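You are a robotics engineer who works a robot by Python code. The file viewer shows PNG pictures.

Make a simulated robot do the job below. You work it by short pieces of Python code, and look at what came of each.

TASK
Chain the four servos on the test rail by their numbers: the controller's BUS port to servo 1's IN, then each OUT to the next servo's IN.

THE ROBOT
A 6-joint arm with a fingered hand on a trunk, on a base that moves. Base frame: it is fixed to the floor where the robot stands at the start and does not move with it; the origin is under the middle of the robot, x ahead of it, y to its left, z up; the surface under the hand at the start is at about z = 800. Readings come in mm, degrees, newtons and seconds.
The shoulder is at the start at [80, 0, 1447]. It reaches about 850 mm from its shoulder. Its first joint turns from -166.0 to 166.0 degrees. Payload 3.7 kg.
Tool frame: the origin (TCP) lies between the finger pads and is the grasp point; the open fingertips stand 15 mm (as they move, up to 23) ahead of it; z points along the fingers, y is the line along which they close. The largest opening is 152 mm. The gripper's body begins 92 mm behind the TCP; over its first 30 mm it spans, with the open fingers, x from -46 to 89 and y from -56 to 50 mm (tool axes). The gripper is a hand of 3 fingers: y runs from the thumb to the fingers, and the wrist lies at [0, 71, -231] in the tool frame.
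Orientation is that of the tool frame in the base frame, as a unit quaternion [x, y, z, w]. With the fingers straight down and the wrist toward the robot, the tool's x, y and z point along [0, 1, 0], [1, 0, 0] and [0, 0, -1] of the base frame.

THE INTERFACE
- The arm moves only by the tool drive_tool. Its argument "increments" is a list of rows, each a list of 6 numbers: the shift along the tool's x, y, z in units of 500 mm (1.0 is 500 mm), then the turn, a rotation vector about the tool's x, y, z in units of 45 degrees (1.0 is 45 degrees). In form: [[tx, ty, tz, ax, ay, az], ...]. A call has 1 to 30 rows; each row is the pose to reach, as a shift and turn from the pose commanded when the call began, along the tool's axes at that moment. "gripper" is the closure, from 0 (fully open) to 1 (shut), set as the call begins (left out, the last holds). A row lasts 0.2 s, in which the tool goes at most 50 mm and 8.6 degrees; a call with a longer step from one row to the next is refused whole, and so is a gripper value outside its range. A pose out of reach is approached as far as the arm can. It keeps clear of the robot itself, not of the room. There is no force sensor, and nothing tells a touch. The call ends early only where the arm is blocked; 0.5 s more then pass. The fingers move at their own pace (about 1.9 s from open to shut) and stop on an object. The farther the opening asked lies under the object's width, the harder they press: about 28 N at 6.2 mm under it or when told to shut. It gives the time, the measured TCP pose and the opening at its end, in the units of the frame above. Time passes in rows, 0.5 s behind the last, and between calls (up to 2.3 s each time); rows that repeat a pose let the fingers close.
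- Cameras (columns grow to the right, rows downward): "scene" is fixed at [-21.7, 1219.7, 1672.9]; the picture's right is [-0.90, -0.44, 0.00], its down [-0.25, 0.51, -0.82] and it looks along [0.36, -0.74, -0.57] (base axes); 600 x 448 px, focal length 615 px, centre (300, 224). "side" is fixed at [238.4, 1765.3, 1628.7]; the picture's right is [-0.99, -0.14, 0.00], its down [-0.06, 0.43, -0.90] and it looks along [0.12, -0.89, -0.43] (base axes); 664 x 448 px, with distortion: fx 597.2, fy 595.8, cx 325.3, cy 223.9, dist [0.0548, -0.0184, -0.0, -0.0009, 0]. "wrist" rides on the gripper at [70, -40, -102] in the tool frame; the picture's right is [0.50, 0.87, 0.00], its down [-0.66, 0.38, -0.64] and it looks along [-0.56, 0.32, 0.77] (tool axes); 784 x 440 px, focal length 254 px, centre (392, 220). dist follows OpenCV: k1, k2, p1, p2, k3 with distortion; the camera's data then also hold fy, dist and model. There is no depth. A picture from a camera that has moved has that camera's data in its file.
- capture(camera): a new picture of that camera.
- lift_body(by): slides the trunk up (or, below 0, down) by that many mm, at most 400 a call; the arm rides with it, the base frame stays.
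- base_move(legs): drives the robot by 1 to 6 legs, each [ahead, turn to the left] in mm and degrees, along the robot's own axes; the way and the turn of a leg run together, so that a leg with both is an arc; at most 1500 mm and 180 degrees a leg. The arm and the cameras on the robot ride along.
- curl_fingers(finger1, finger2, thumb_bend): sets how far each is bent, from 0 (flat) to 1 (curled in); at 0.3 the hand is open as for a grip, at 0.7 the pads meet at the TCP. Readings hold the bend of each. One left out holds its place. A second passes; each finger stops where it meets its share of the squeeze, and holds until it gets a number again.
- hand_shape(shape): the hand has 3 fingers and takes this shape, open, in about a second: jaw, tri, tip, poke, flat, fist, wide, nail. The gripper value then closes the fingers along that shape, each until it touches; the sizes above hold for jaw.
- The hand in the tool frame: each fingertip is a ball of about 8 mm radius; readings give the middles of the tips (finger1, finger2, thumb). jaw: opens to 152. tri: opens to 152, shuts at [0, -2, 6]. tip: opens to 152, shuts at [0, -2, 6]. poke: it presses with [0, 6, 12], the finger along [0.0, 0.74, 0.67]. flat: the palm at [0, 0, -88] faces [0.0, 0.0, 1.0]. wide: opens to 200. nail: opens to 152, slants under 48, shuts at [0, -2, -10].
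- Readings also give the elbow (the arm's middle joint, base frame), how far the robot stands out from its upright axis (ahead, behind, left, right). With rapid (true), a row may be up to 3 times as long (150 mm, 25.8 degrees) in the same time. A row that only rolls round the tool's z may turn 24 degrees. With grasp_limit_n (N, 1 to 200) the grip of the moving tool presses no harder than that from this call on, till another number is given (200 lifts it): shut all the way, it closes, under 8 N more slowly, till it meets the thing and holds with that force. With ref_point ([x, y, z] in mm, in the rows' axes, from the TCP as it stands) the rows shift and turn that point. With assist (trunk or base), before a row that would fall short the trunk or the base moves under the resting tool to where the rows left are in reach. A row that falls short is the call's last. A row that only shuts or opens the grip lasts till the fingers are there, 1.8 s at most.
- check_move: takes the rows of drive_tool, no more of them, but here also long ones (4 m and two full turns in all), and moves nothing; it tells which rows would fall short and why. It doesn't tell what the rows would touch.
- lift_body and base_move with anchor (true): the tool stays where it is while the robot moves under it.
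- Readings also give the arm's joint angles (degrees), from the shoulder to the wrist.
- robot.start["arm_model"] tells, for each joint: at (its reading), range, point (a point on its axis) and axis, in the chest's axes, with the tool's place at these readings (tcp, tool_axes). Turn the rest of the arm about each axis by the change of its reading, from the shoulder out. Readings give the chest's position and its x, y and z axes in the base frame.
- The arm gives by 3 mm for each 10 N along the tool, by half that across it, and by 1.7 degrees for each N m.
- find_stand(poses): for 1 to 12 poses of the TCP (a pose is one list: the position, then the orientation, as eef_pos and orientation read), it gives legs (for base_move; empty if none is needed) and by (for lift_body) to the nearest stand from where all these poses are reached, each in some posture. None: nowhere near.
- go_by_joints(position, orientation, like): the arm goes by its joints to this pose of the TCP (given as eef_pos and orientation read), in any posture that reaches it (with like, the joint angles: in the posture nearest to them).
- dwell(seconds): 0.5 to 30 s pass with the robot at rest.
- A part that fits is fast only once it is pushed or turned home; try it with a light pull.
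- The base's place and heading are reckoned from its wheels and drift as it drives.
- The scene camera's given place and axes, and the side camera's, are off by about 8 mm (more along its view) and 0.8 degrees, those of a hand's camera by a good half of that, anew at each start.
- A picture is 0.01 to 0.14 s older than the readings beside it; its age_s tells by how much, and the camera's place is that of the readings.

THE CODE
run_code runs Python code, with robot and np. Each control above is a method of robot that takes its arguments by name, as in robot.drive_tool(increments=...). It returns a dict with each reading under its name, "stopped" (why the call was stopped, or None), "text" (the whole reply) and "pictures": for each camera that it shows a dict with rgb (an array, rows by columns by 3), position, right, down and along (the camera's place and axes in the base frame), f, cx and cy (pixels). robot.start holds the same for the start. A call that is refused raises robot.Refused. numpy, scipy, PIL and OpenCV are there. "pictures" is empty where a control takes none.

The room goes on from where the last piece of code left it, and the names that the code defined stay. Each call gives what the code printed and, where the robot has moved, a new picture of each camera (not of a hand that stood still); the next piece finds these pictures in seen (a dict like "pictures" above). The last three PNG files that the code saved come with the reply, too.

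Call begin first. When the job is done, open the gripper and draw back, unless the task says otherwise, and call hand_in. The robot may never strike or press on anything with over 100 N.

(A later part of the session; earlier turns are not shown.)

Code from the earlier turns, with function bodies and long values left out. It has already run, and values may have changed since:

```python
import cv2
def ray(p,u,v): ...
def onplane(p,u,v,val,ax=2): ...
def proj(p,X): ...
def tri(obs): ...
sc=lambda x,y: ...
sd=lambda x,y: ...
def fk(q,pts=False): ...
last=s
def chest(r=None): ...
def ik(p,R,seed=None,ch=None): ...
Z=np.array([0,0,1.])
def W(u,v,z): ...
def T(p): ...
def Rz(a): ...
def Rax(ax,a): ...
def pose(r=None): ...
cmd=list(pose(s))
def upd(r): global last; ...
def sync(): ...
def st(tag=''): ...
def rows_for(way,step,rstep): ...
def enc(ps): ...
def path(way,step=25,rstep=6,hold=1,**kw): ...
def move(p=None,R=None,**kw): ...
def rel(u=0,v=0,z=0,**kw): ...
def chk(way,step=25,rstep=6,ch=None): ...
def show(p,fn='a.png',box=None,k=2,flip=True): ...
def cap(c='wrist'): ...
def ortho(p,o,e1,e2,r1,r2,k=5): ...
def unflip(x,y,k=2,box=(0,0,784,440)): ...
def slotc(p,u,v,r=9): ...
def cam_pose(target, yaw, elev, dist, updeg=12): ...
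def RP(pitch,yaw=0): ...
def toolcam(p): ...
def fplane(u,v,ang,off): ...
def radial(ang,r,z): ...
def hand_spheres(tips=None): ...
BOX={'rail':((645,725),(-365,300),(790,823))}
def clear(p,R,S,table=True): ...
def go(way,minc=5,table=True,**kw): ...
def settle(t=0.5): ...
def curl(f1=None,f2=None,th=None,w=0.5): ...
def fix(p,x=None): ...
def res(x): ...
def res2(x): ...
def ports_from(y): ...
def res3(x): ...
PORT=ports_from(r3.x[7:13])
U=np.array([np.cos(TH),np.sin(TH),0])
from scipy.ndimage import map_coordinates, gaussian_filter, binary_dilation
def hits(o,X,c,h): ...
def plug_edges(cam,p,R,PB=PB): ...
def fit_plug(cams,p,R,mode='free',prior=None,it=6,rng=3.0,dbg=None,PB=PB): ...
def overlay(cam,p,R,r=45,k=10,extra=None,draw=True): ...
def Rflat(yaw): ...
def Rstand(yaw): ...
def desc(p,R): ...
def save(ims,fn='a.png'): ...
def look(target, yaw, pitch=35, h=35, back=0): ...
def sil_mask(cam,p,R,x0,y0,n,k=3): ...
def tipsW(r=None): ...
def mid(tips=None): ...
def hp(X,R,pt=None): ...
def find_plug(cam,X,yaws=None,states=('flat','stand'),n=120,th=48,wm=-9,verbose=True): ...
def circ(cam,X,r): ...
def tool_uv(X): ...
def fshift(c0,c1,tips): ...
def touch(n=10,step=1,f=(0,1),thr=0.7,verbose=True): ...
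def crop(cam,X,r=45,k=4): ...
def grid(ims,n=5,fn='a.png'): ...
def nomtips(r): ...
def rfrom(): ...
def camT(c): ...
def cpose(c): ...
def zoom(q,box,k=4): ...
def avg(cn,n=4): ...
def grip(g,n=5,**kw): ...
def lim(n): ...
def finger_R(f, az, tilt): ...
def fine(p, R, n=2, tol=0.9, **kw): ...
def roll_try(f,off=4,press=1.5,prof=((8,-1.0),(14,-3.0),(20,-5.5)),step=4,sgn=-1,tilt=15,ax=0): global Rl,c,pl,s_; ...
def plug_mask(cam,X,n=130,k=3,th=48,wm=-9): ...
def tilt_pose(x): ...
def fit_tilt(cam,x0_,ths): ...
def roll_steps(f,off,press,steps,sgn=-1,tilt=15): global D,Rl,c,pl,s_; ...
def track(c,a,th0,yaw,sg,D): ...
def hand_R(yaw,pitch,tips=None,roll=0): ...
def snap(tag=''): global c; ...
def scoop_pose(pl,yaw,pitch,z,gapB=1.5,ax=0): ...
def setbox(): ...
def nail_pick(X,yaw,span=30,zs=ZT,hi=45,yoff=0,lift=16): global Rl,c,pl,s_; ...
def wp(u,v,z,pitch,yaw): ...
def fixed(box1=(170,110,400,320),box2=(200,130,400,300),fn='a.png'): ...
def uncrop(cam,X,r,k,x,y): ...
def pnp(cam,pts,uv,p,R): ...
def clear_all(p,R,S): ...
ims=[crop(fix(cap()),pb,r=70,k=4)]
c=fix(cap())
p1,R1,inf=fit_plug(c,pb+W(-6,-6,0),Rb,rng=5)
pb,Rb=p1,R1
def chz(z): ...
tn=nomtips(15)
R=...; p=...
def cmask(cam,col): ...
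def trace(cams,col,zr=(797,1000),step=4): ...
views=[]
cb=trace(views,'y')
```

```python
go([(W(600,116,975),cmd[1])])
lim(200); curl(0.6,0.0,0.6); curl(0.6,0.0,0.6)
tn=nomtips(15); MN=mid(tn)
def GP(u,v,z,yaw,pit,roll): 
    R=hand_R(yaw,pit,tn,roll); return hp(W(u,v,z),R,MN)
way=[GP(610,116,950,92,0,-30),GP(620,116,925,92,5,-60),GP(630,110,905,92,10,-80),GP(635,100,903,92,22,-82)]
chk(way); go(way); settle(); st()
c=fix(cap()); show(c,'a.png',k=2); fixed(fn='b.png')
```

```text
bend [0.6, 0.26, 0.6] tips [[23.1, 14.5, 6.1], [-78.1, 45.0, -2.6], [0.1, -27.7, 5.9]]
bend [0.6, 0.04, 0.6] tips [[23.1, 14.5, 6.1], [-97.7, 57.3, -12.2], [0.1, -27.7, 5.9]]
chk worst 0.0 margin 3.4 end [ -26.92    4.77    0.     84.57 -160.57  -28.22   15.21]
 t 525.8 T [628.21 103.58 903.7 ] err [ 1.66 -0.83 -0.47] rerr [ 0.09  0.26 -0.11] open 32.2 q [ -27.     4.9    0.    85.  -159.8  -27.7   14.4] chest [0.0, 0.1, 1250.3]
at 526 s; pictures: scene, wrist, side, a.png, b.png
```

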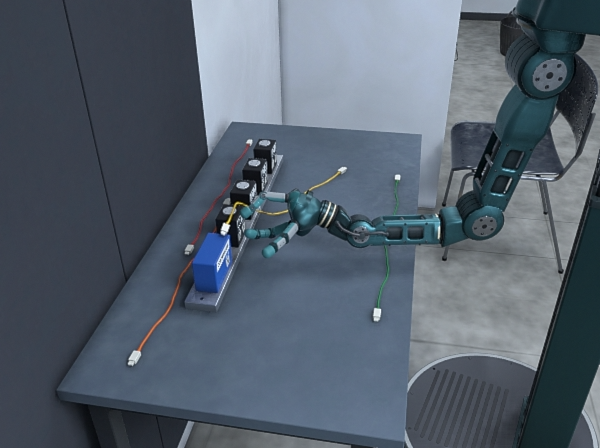

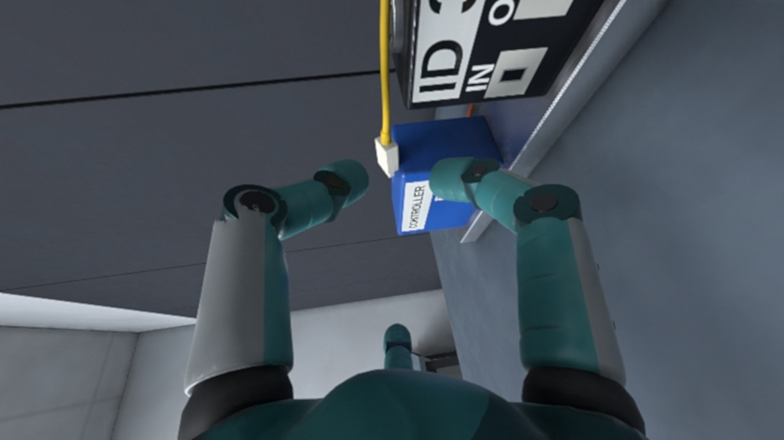

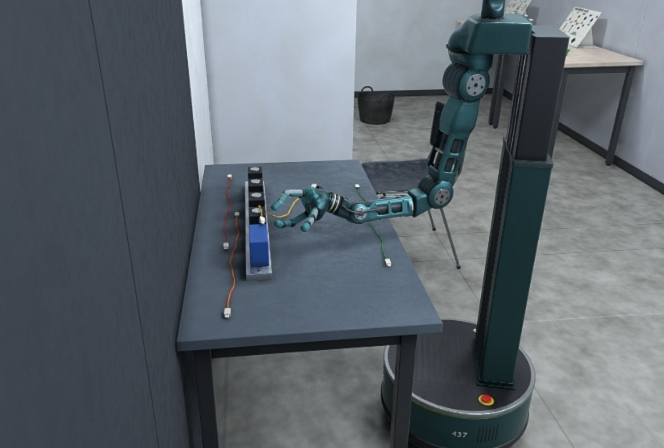

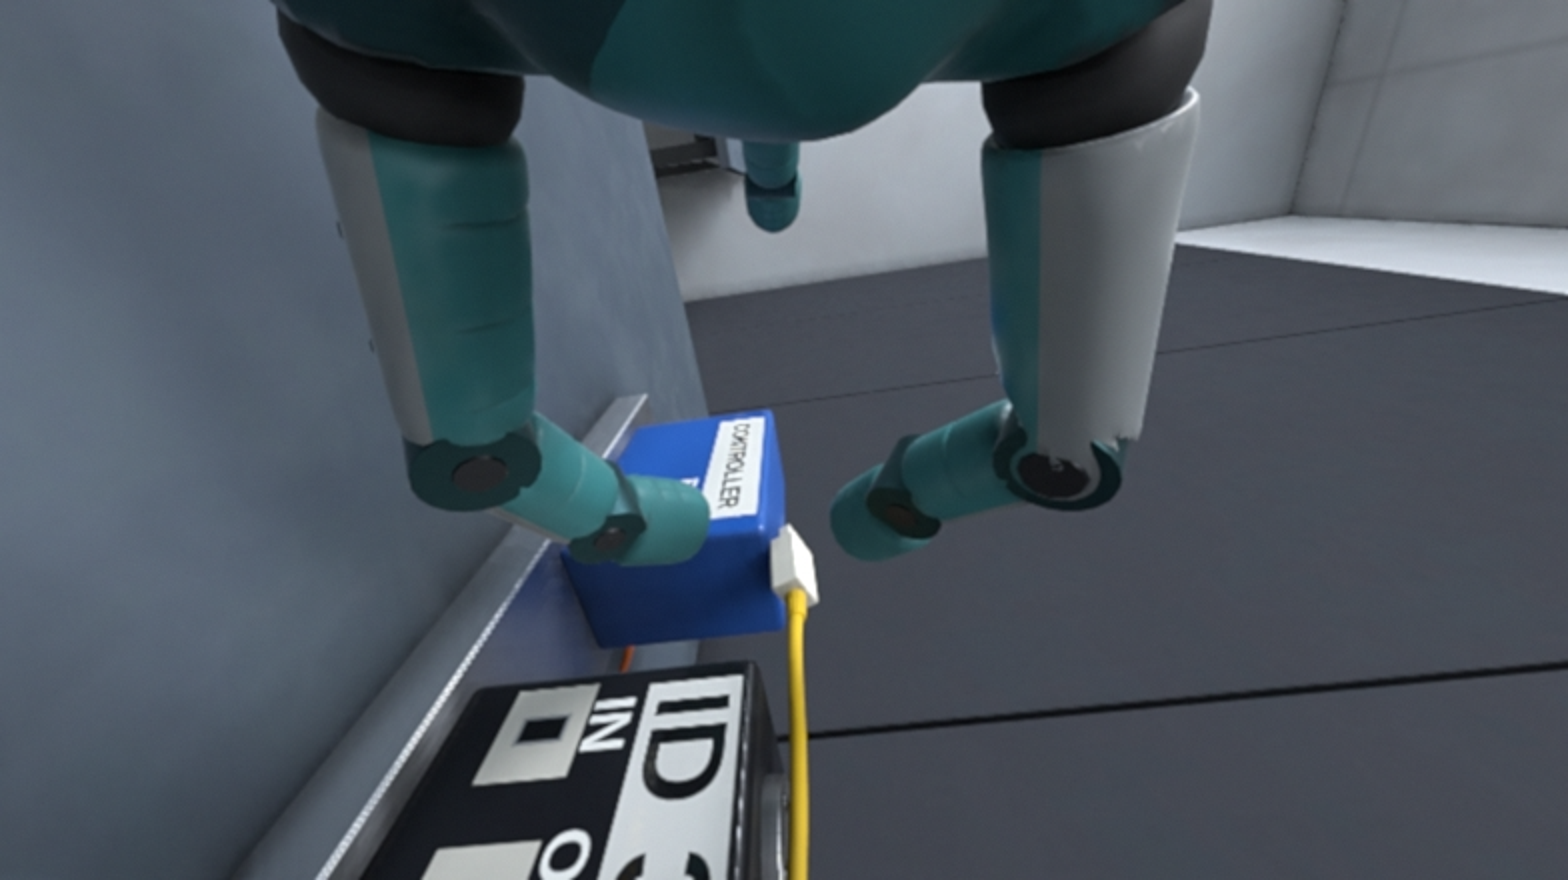

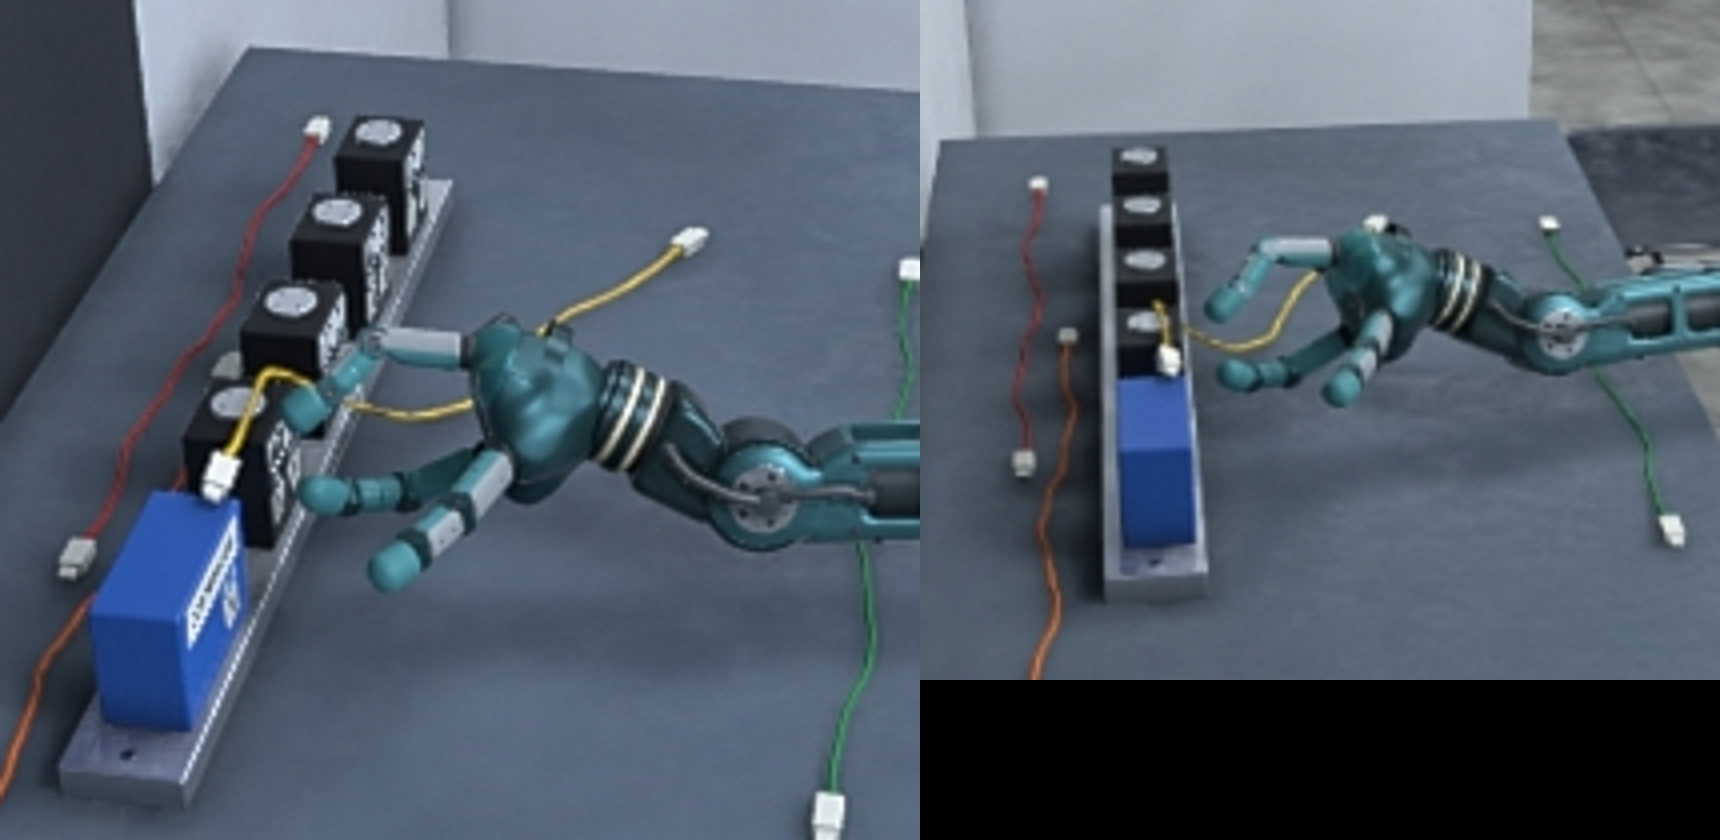

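```python
p1,R1,inf=fit_plug(c,pb,Rb,rng=4); print(desc(p1,R1),inf)
ims=[overlay(c,p1,R1,r=60,k=5)]
go([GP(660,110,903,92,22,-83)],step=10); settle(); c=fix(cap())
p1,R1,inf=fit_plug(c,p1,R1,rng=4); print(desc(p1,R1),inf); ims.append(overlay(c,p1,R1,r=60,k=5))
fine(*GP(681,116,903,92,22,-83),step=6,minc=2); c=fix(cap()); st()
p1,R1,inf=fit_plug(c,p1,R1,rng=4); print(desc(p1,R1),inf); ims.append(overlay(c,p1,R1,r=60,k=5))
print(T(tipsW()))
save(ims)
```

```text
(array([679.58, 121.04, 901.34]), array([ 92.51,  -1.79, -22.63])) {'n': 31, 'rms': 0.2, 'sd': array([0.93, 0.73, 0.36, 0.76, 0.39, 0.72])}
(array([680.86, 122.04, 901.6 ]), array([ 92.27,  -1.9 , -21.59])) {'n': 31, 'rms': 0.17, 'sd': array([0.94, 0.62, 0.31, 0.76, 0.32, 0.6 ])}
 t 529.5 T [672.52 121.04 904.1 ] err [1.18 0.7  0.22] rerr [ 0.19  0.1  -0.04] open 32.2 q [ -28.1   13.6    0.    72.2 -160.9  -32.8   15.7] chest [-0.1, 0.2, 1250.3]
(array([680.15, 121.04, 901.46]), array([ 92.21,  -1.69, -21.69])) {'n': 31, 'rms': 0.18, 'sd': array([0.81, 0.44, 0.24, 0.73, 0.29, 0.53])}
[[ 745.67  380.61 1090.83]
 [ 346.91  285.03  641.2 ]
 [ 631.58  290.8   926.5 ]]
at 530 s; pictures: scene, wrist, side, a.png
```

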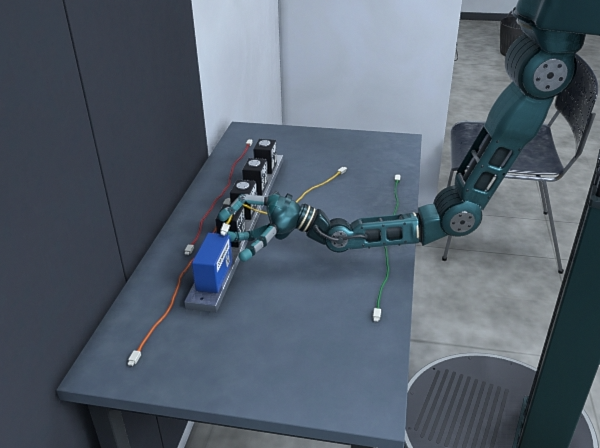

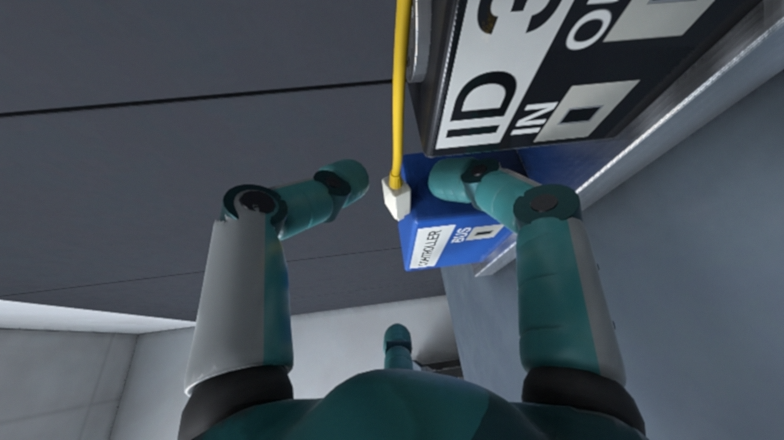

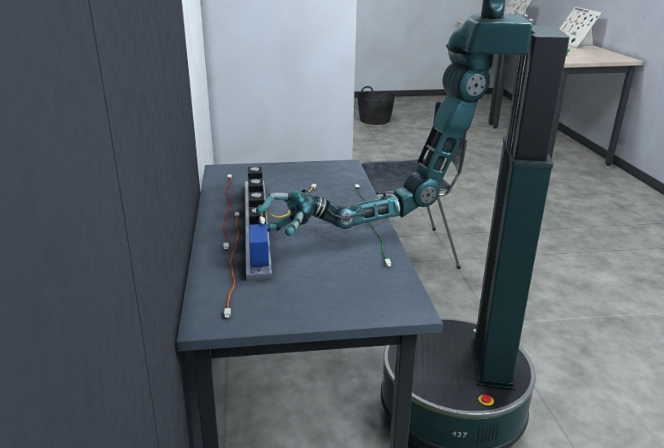

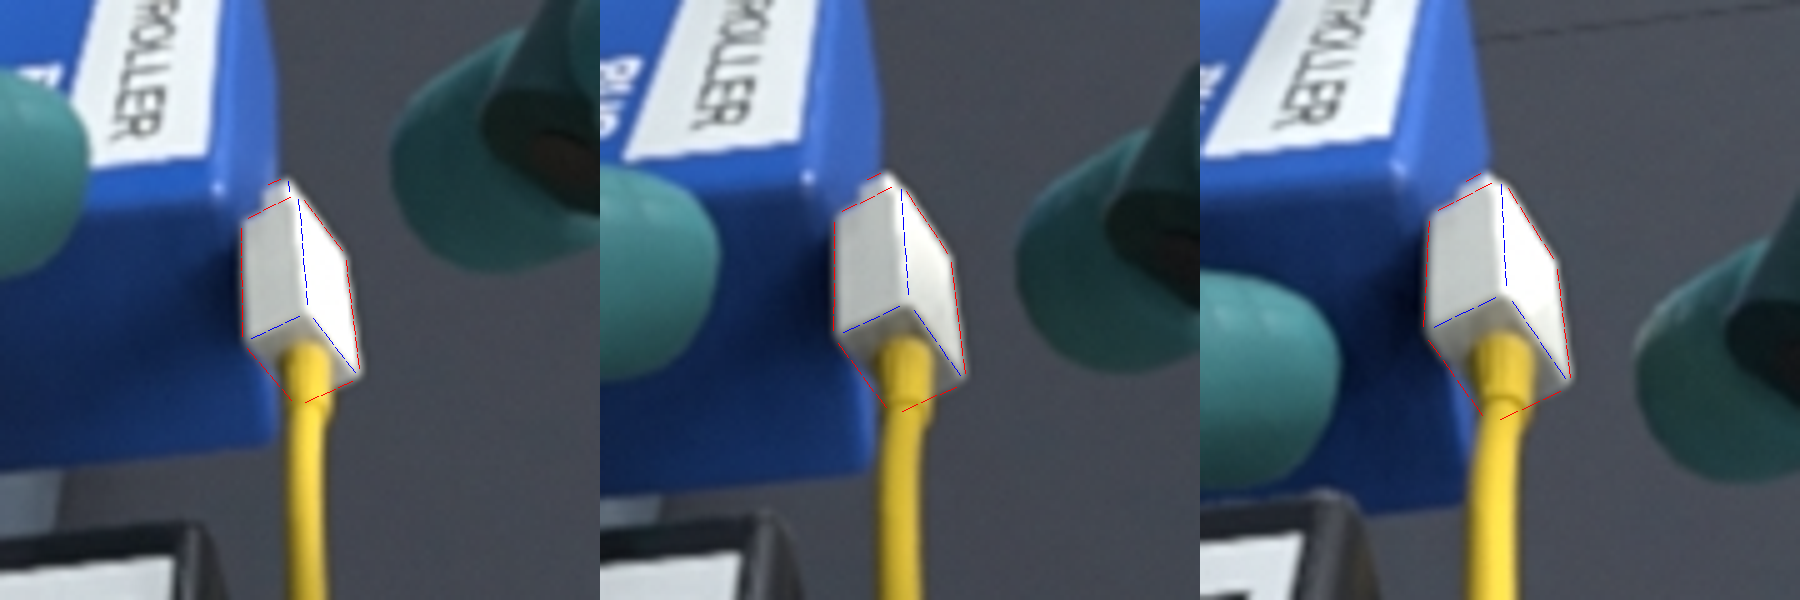

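```python
def tipc(cam,r=None):
    return [circ3(cam,t,8) for t in tipsW(r)[[0,2]]]
def circ3(cam,X,r):
    d=X-cam['position']; d/=np.linalg.norm(d); a=np.cross(d,Z); a/=np.linalg.norm(a); b=np.cross(d,a)
    t=np.linspace(0,2*np.pi,24); return X+r*(np.cos(t)[:,None]*a+np.sin(t)[:,None]*b)
def look_plug(r=50,k=6,**kw):
    global p1,R1,c
    c=fix(cap()); p1,R1,inf=fit_plug(c,p1,R1,**kw); d=desc(p1,R1)
    print('plug',d[0].round(1),d[1].round(1),'n',inf['n'],inf['rms'],'tips in plug frame',((tipsW()[[0,2]]-p1)@R1).round(1).tolist())
    return overlay(c,p1,R1,r=r,k=k,extra=tipc(c))
move(*GP(680.5,115.5,903.5,92,22,-84))
curl(0.62,0.0,0.662); ims=[look_plug()]
for z in (900.5,898):
    move(*GP(680.8,115.5,z,92,22,-84)); settle(); ims.append(look_plug(rng=4))
save(ims); st()
```

```text
bend [0.62, 0.04, 0.66] tips [[20.9, 11.6, 6.6], [-97.7, 57.3, -12.2], [-0.5, -15.8, 6.2]]
plug [679.  119.6 902. ] [ 91.9  -2.  -14.9] n 28 0.19 tips in plug frame [[-7.3, 1.9, -17.4], [-4.3, -8.5, 15.6]]
plug [679.  114.7 901.1] [89.2 -2.9 -3.9] n 29 0.25 tips in plug frame [[-2.5, -1.0, -19.7], [0.1, -4.7, 14.8]]
plug [677.4 116.  900.6] [88.1 -0.4  2.3] n 29 0.3 tips in plug frame [[-4.9, -6.1, -21.9], [-0.8, -5.9, 12.7]]
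 t 533.7 T [673.71 119.35 900.1 ] err [ 1.39 -0.56  1.22] rerr [ 0.23  0.11 -0.18] open 20.1 q [ -28.    14.     0.    69.9 -162.5  -35.5   17.5] chest [-0.1, 0.2, 1250.3]
at 534 s; pictures: scene, wrist, side, a.png
```

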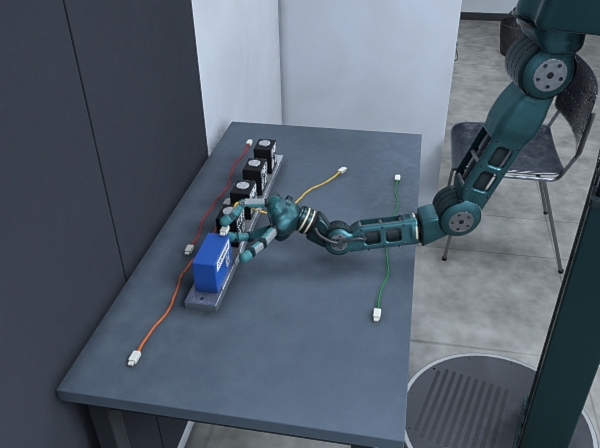

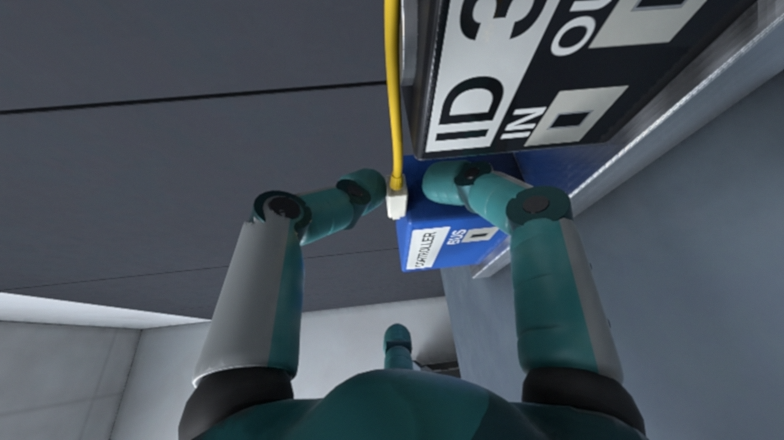

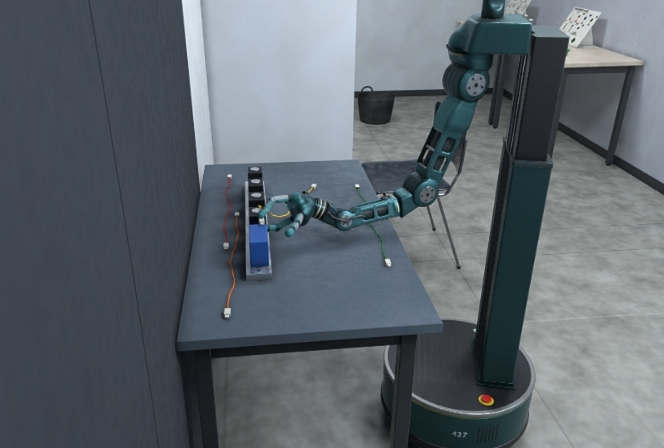

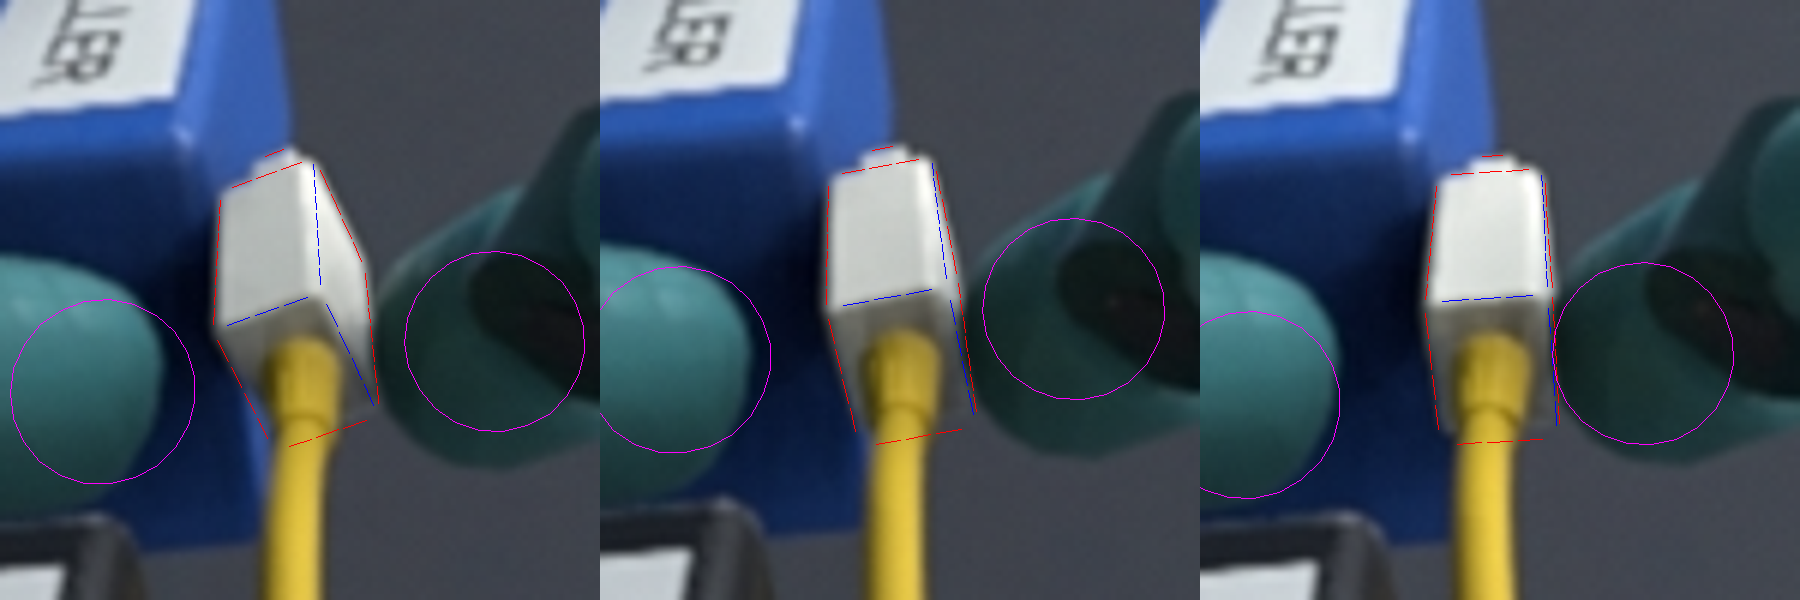

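```python
p1=W(680.7,121,900.5)
lim(12); curl(0.665,None,None); ims=[look_plug(prior=(.7,.7,2,20,20,20))]
curl(0.72,None,0.72); print(last['opening']); ims.append(look_plug(prior=(.7,.7,2,20,20,20)))
curl(0.76,None,0.76); print(last['opening']); ims.append(look_plug(prior=(.7,.7,2,20,20,20)))
save(ims); st(); print(last['text'][:900])
```

```text
bend [0.66, 0.04, 0.66] tips [[14.1, 8.1, 6.1], [-97.7, 57.3, -12.2], [-0.5, -15.8, 6.2]]
plug [680.1 120.6 900.2] [88.9  0.5  1.3] n 23 0.19 tips in plug frame [[-6.4, -1.4, -14.9], [-5.4, -3.6, 13.0]]
bend [0.67, 0.04, 0.69] tips [[11.6, 7.4, 7.0], [-97.7, 57.3, -12.2], [0.3, -11.0, 6.6]]
6.6
plug [680.4 120.3 900. ] [88.1  1.4  1.3] n 16 0.18 tips in plug frame [[-3.9, 0.5, -11.4], [-3.1, -0.6, 10.1]]
bend [0.67, 0.04, 0.69] tips [[11.6, 7.4, 7.0], [-97.7, 57.3, -12.2], [0.0, -9.9, 6.0]]
6.5
plug [680.7 119.7 899.8] [90.3  2.6  2.1] n 19 0.22 tips in plug frame [[-4.3, -0.3, -10.8], [-2.6, -0.2, 10.0]]
 t 538.3 T [672.94 118.84 901.9 ] err [ 0.63 -1.07  3.02] rerr [ 0.49  0.02 -0.2 ] open 6.5 q [ -28.    14.1    0.    69.9 -162.5  -35.7   17.6] chest [-0.5, -0.2, 1250.4]
time_s: 538.3
eef_pos: [616.4, 295.0, 901.9]
orientation: [-0.553, 0.491, -0.104, 0.665]
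opening: 6.5
shape: fingers
bend: [0.67, 0.04, 0.69]
fingertips: [[11.6, 7.4, 7.0], [-97.7, 57.3, -12.2], [0.0, -9.9, 6.0]]
joint angles: [-28.0, 14.1, 0.0, 69.9, -162.5, -35.7, 17.6]
elbow: [183.5, 57.0, 927.8]
trunk travel left (down, up): [-608.0, 232.0]
robot x, y, heading: [1.0, 0.7, 0.0]
stands out: [639.0, 268.0, 387.0, 304.0]
chest position: [-0.5, -0.2, 1250.4]
chest axes: [[1.0, 0.0, 0.0003], [0.0, 1.0, 0.0002], [-0.0003, -0.0002, 1.0]]
at 538 s; pictures: scene, wrist, side, a.png
```

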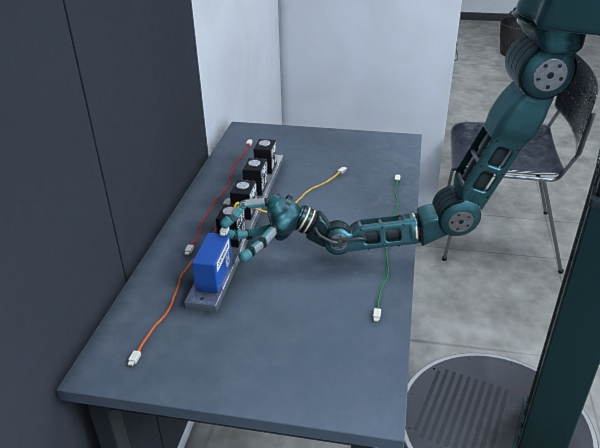

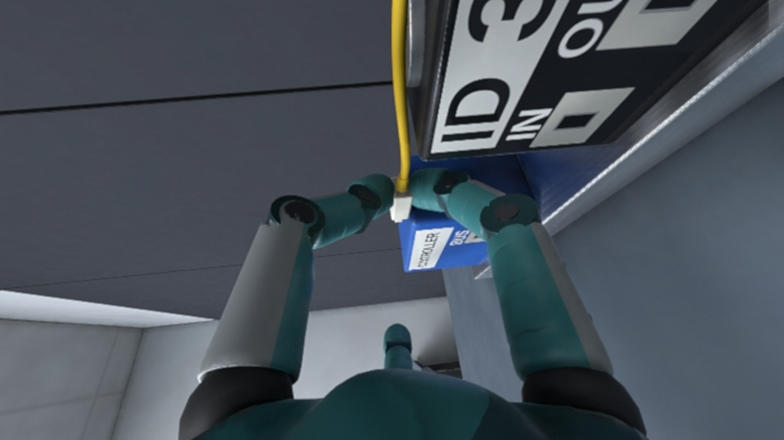

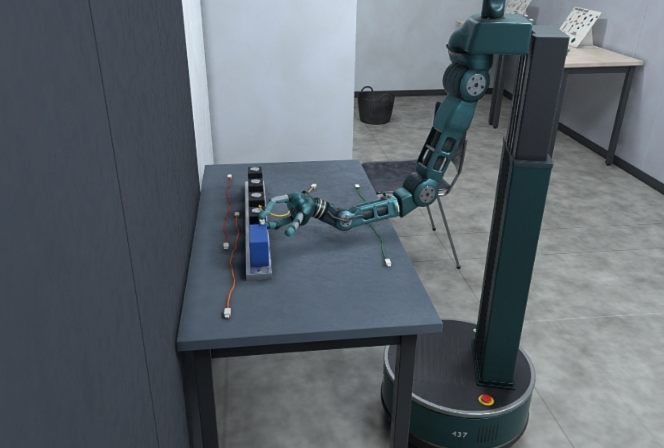

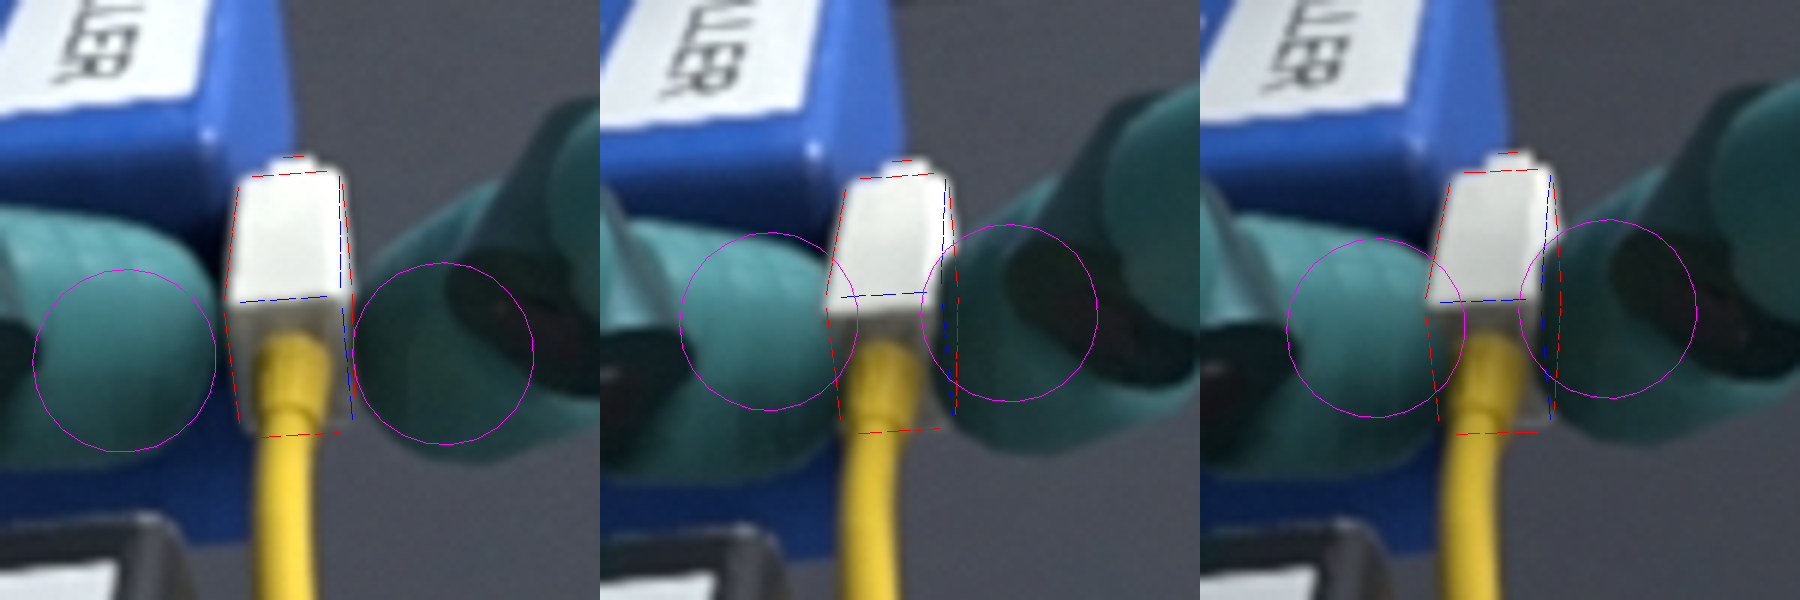

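```python
ph,Rh=cpose(c); pt=Rh.T@(p1-ph); Rt=Rh.T@R1; print(pt,Rt)
def inhand(r=45,k=7,prior=(1,1,1,10,10,10),rng=3,n=1,cam=None):
    global pt,Rt,c,ct
    c=cam or fix(cap() if n==1 else avg('wrist',n)); ct=camT(c)
    pt,Rt,inf=fit_plug(ct,pt,Rt,prior=prior,rng=rng)
    ph,Rh=cpose(c); d=desc(Rh@pt+ph,Rh@Rt)
    print('inhand pt',pt.round(1),'world',d[0].round(1),d[1].round(1),'n',inf['n'],inf['rms'],'sd',inf['sd'].round(1),'tips',((np.array(last['fingertips'])[[0,2]]-pt)@Rt).round(1).tolist())
    return overlay(ct,pt,Rt,r=r,k=k)
rel(z=14,step=7); settle(); ims=[inhand()]
go([GP(650,110,925,92,22,-80),GP(600,100,925,85,22,-70)],step=12); settle(); ims.append(inhand())
save(ims)
```

```text
[3.52 0.59 8.45] [[-0.81 -0.31 -0.49]
 [ 0.43  0.25 -0.87]
 [ 0.4  -0.92 -0.07]]
inhand pt [3.2 0.  8.5] world [679.8 122.3 912.3] [87.5 -9.4 -5.8] n 9 0.04 sd [1.  0.8 0.3 2.5 1.2 6.1] tips [[-3.9, 0.2, -15.4], [-3.3, 3.2, 5.8]]
inhand pt [3.2 0.  8.5] world [600.6 105.1 924.4] [ 82.9 -10.7   7.9] n 6 0.04 sd [1.  0.8 0.7 6.8 1.2 6.1] tips [[-3.8, 0.2, -15.5], [-3.0, 3.8, 6.0]]
at 542 s; pictures: scene, wrist, side, a.png
```

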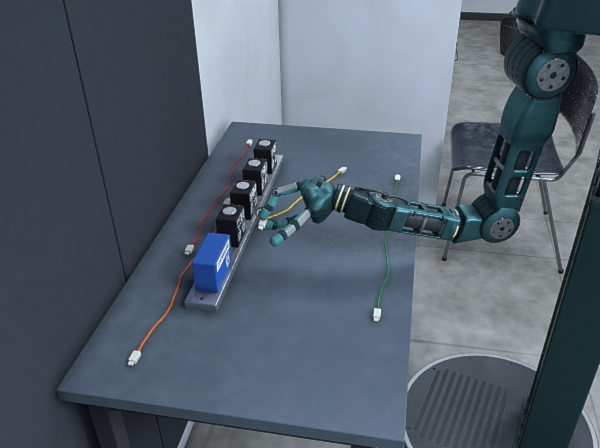

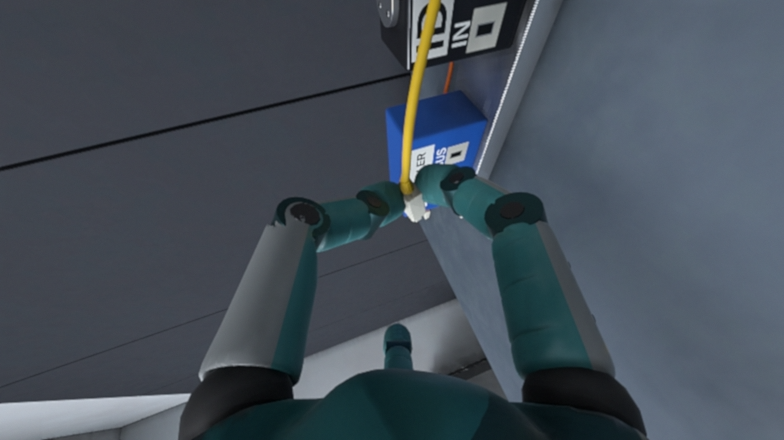

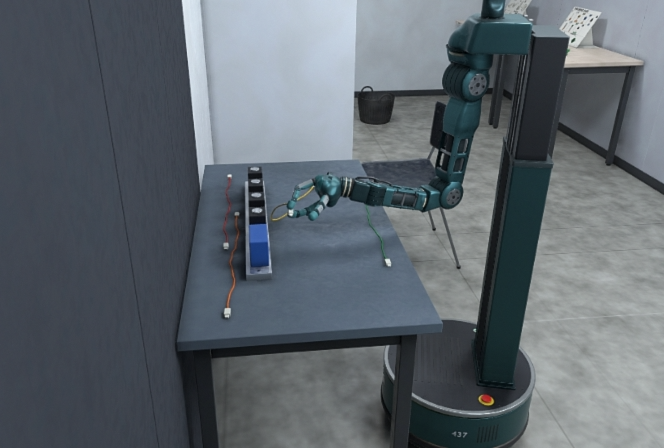

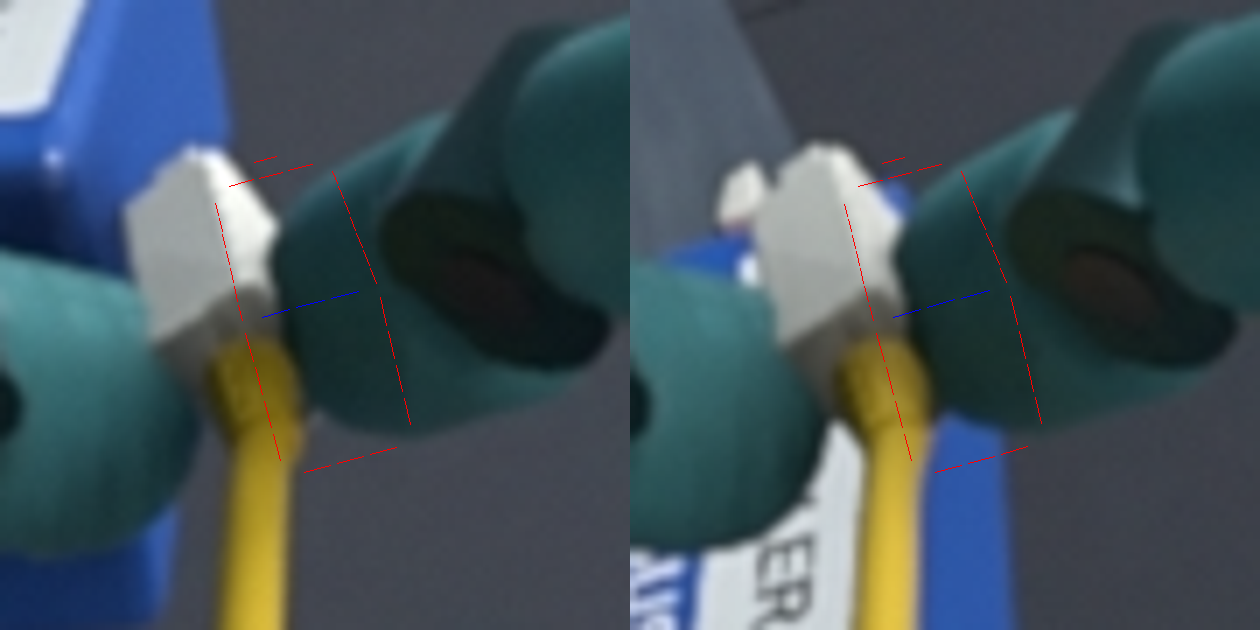

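```python
print(last['bend'],last['fingertips'],last['opening'])
c=fix(avg('wrist',3)); ct=camT(c)
save([crop(ct,pt,r=35,k=14)],'b.png')
fixed(box1=(230,170,330,260),box2=(260,170,340,240),fn='c.png')
```

```text
[0.64, 0.04, 0.7] [[16.4, 8.9, 8.2], [-97.7, 57.3, -12.2], [0.0, -4.5, 3.1]] 6.8
at 542 s; pictures: b.png, c.png
```

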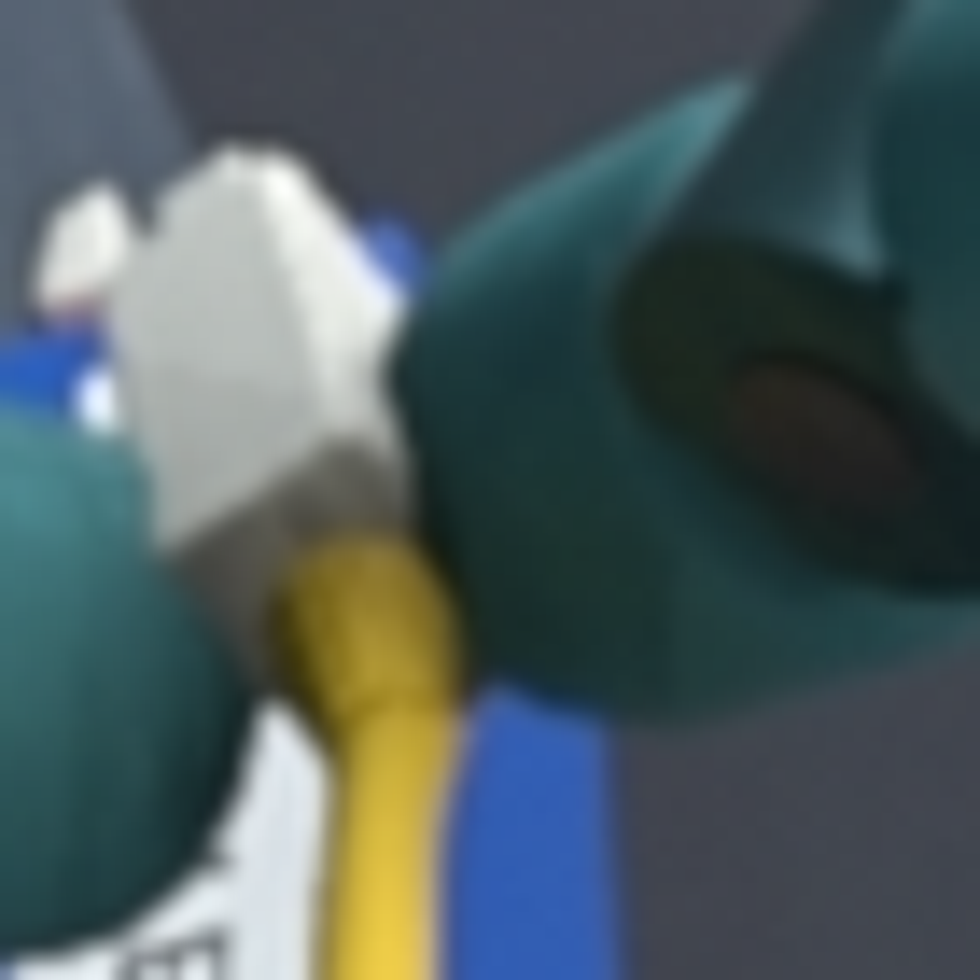

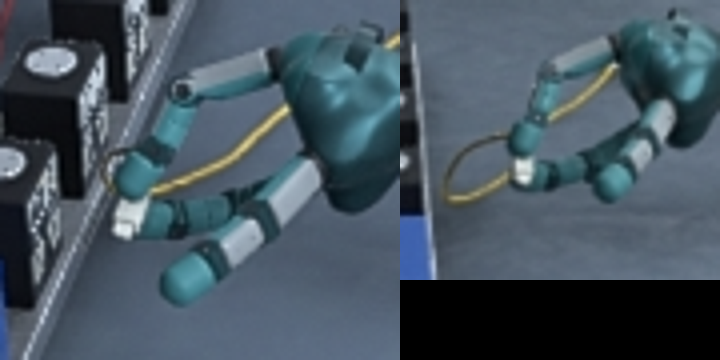

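```python
P3=[(12,7,-5),(12,7,5),(-12,7,-5),(-12,7,5),(12,-7,5),(-12,-7,-5)]
UV=[uncrop(ct,pt,35,14,*q) for q in [(108,275),(262,165),(160,552),(345,437),(410,305),(268,705)]]
pt,Rt=pnp(ct,P3,UV,pt,Rt); print(pt)
def rel_ang():
    Rn=hand_R(0,22,tn,0)@Rt  # plug attitude if the hand were in the nominal insertion pose
    return desc(np.zeros(3),Rn)[1].round(1)
ims=[inhand(prior=(2,2,2,10,10,10),rng=2,cam=c)]; print(rel_ang())
for th in (0.695,0.687):
    curl(None,None,th,w=0); curl(0.76,None,None); print(last['opening']); ims.append(inhand(prior=(1,2,2,10,10,10),rng=4)); print(rel_ang())
save(ims)
```

```text
pnp rms 1.08
[-16.69  25.06  46.15]
inhand pt [-14.3  23.7  44.1] world [621.6 141.9 905.9] [ 93.2 -11.6  -6.9] n 18 0.17 sd [1.9 1.3 0.4 1.2 0.8 0.7] tips [[-41.6, 26.8, -1.0], [-41.1, 23.9, 20.6]]
[14.1  3.6 62.1]
bend [0.7, 0.04, 0.68] tips [[7.8, 4.7, 4.9], [-97.7, 57.3, -12.2], [0.2, -14.8, 8.2]]
bend [0.67, 0.04, 0.69] tips [[11.6, 7.0, 7.5], [-97.7, 57.3, -12.2], [-0.5, -11.4, 7.3]]
6.4
inhand pt [-13.3  26.4  41.5] world [618.1 141.6 904.1] [99.1 -5.9  5.5] n 10 0.12 sd [0.9 0.8 0.8 6.1 1.8 3.5] tips [[-37.2, 27.3, 4.1], [-40.0, 22.5, 25.4]]
[10.8 11.  74. ]
bend [0.7, 0.04, 0.67] tips [[7.5, 3.6, 4.3], [-97.7, 57.3, -12.2], [0.3, -16.0, 7.3]]
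bend [0.68, 0.04, 0.67] tips [[10.4, 5.6, 5.9], [-97.7, 57.3, -12.2], [-0.6, -12.0, 4.8]]
6.1
inhand pt [-14.2  26.   40.8] world [617.5 142.  905.1] [ 99.  -21.2   0.4] n 8 0.11 sd [1.  1.2 0.4 4.1 1.1 8.7] tips [[-38.6, 27.3, -2.6], [-47.0, 21.7, 15.6]]
[25.1  5.1 66.9]
at 548 s; pictures: scene, wrist, side, a.png
```

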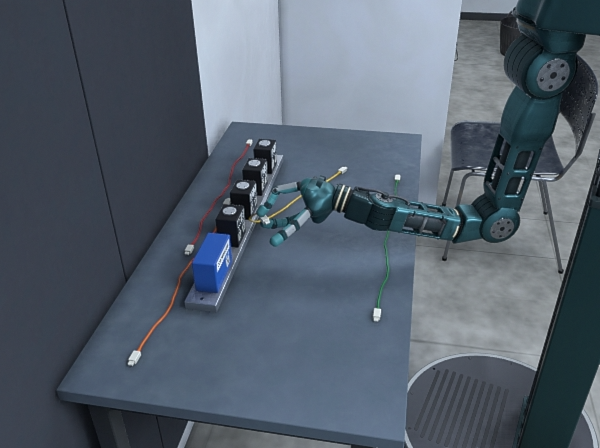

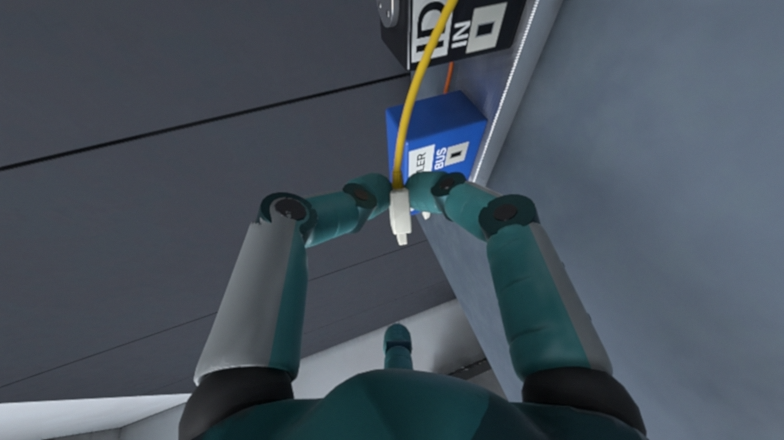

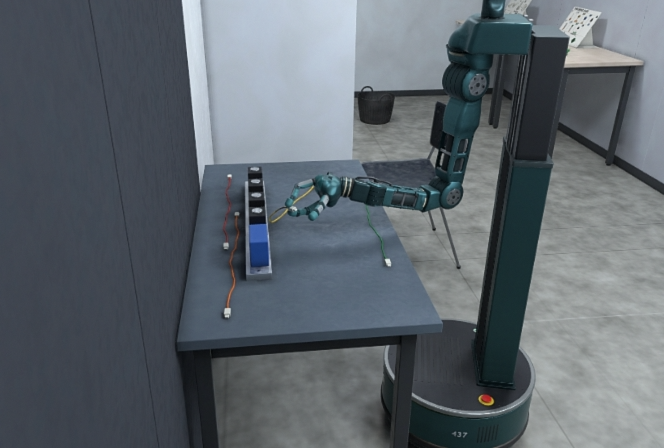

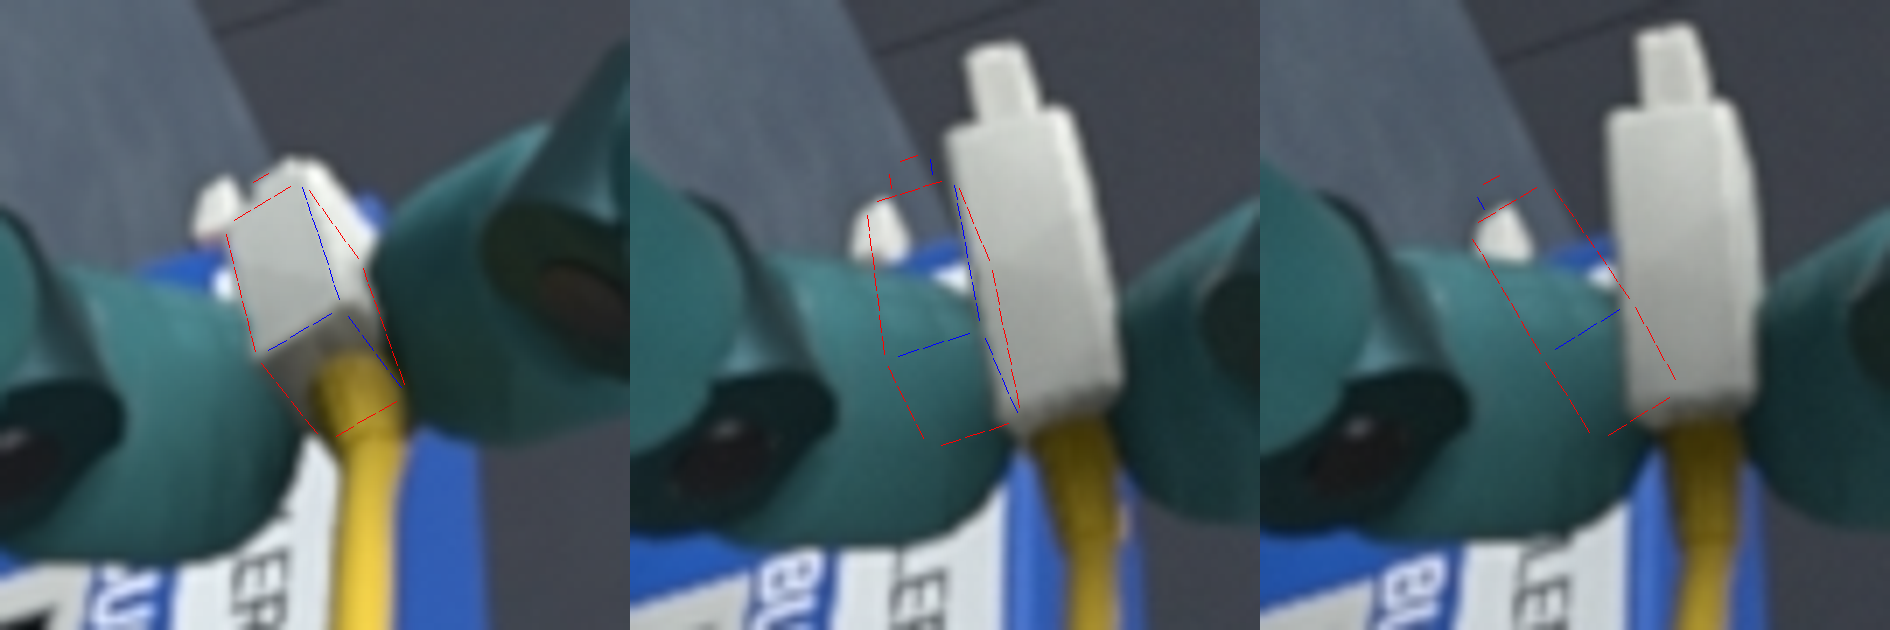

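```python
def seed_inhand(piv,back=7,roll=0,yaw=0):
    # plug pose in the tool from pivot angle (hand pitch at which the plug is level), pinch 'back' mm behind centre
    t=np.array(last['fingertips']); R=hand_R(0,piv,t,0).T@Rstand(yaw)@Rax([1,0,0],roll)
    return mid(t)+R[:,0]*back,R
def search_inhand(ct,pivs,backs=(5,8),rolls=(0,),yaws=(0,)):
    res=[]
    for pv in pivs:
      for b in backs:
        for ro in rolls:
          for ya in yaws:
            p,R=seed_inhand(pv,b,ro,ya); p2,R2,inf=fit_plug(ct,p,R,prior=(2,2,2,10,10,10),rng=4,it=4)
            res.append((inf['n']-40*inf['rms'],p2,R2,inf,(pv,b,ro,ya)))
    res.sort(key=lambda x:-x[0]); print([(round(r[0],1),r[4]) for r in res[:4]])
    return res[0][1],res[0][2]
c=fix(avg('wrist',3)); ct=camT(c)
pt,Rt=search_inhand(ct,(-45,-35,-25,-15,-5))
im=inhand(cam=c,r=40,k=12,rng=2); print(rel_ang()); save([im,overlay(ct,pt,Rt,r=40,k=12,draw=False)])
```

```text
[(22.6, (-25, 5, 0, 0)), (22.6, (-5, 5, 0, 0)), (19.2, (-5, 8, 0, 0)), (18.6, (-15, 8, 0, 0))]
inhand pt [1.9 0.5 1.2] world [593.7 104.2 927.1] [120.6   6.   11. ] n 30 0.25 sd [0.4 0.8 0.1 0.5 0.2 0.9] tips [[-4.9, -2.7, -9.5], [-6.1, -3.5, 11.3]]
[ 7.2 35.3 81. ]
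at 548 s; pictures: a.png
```

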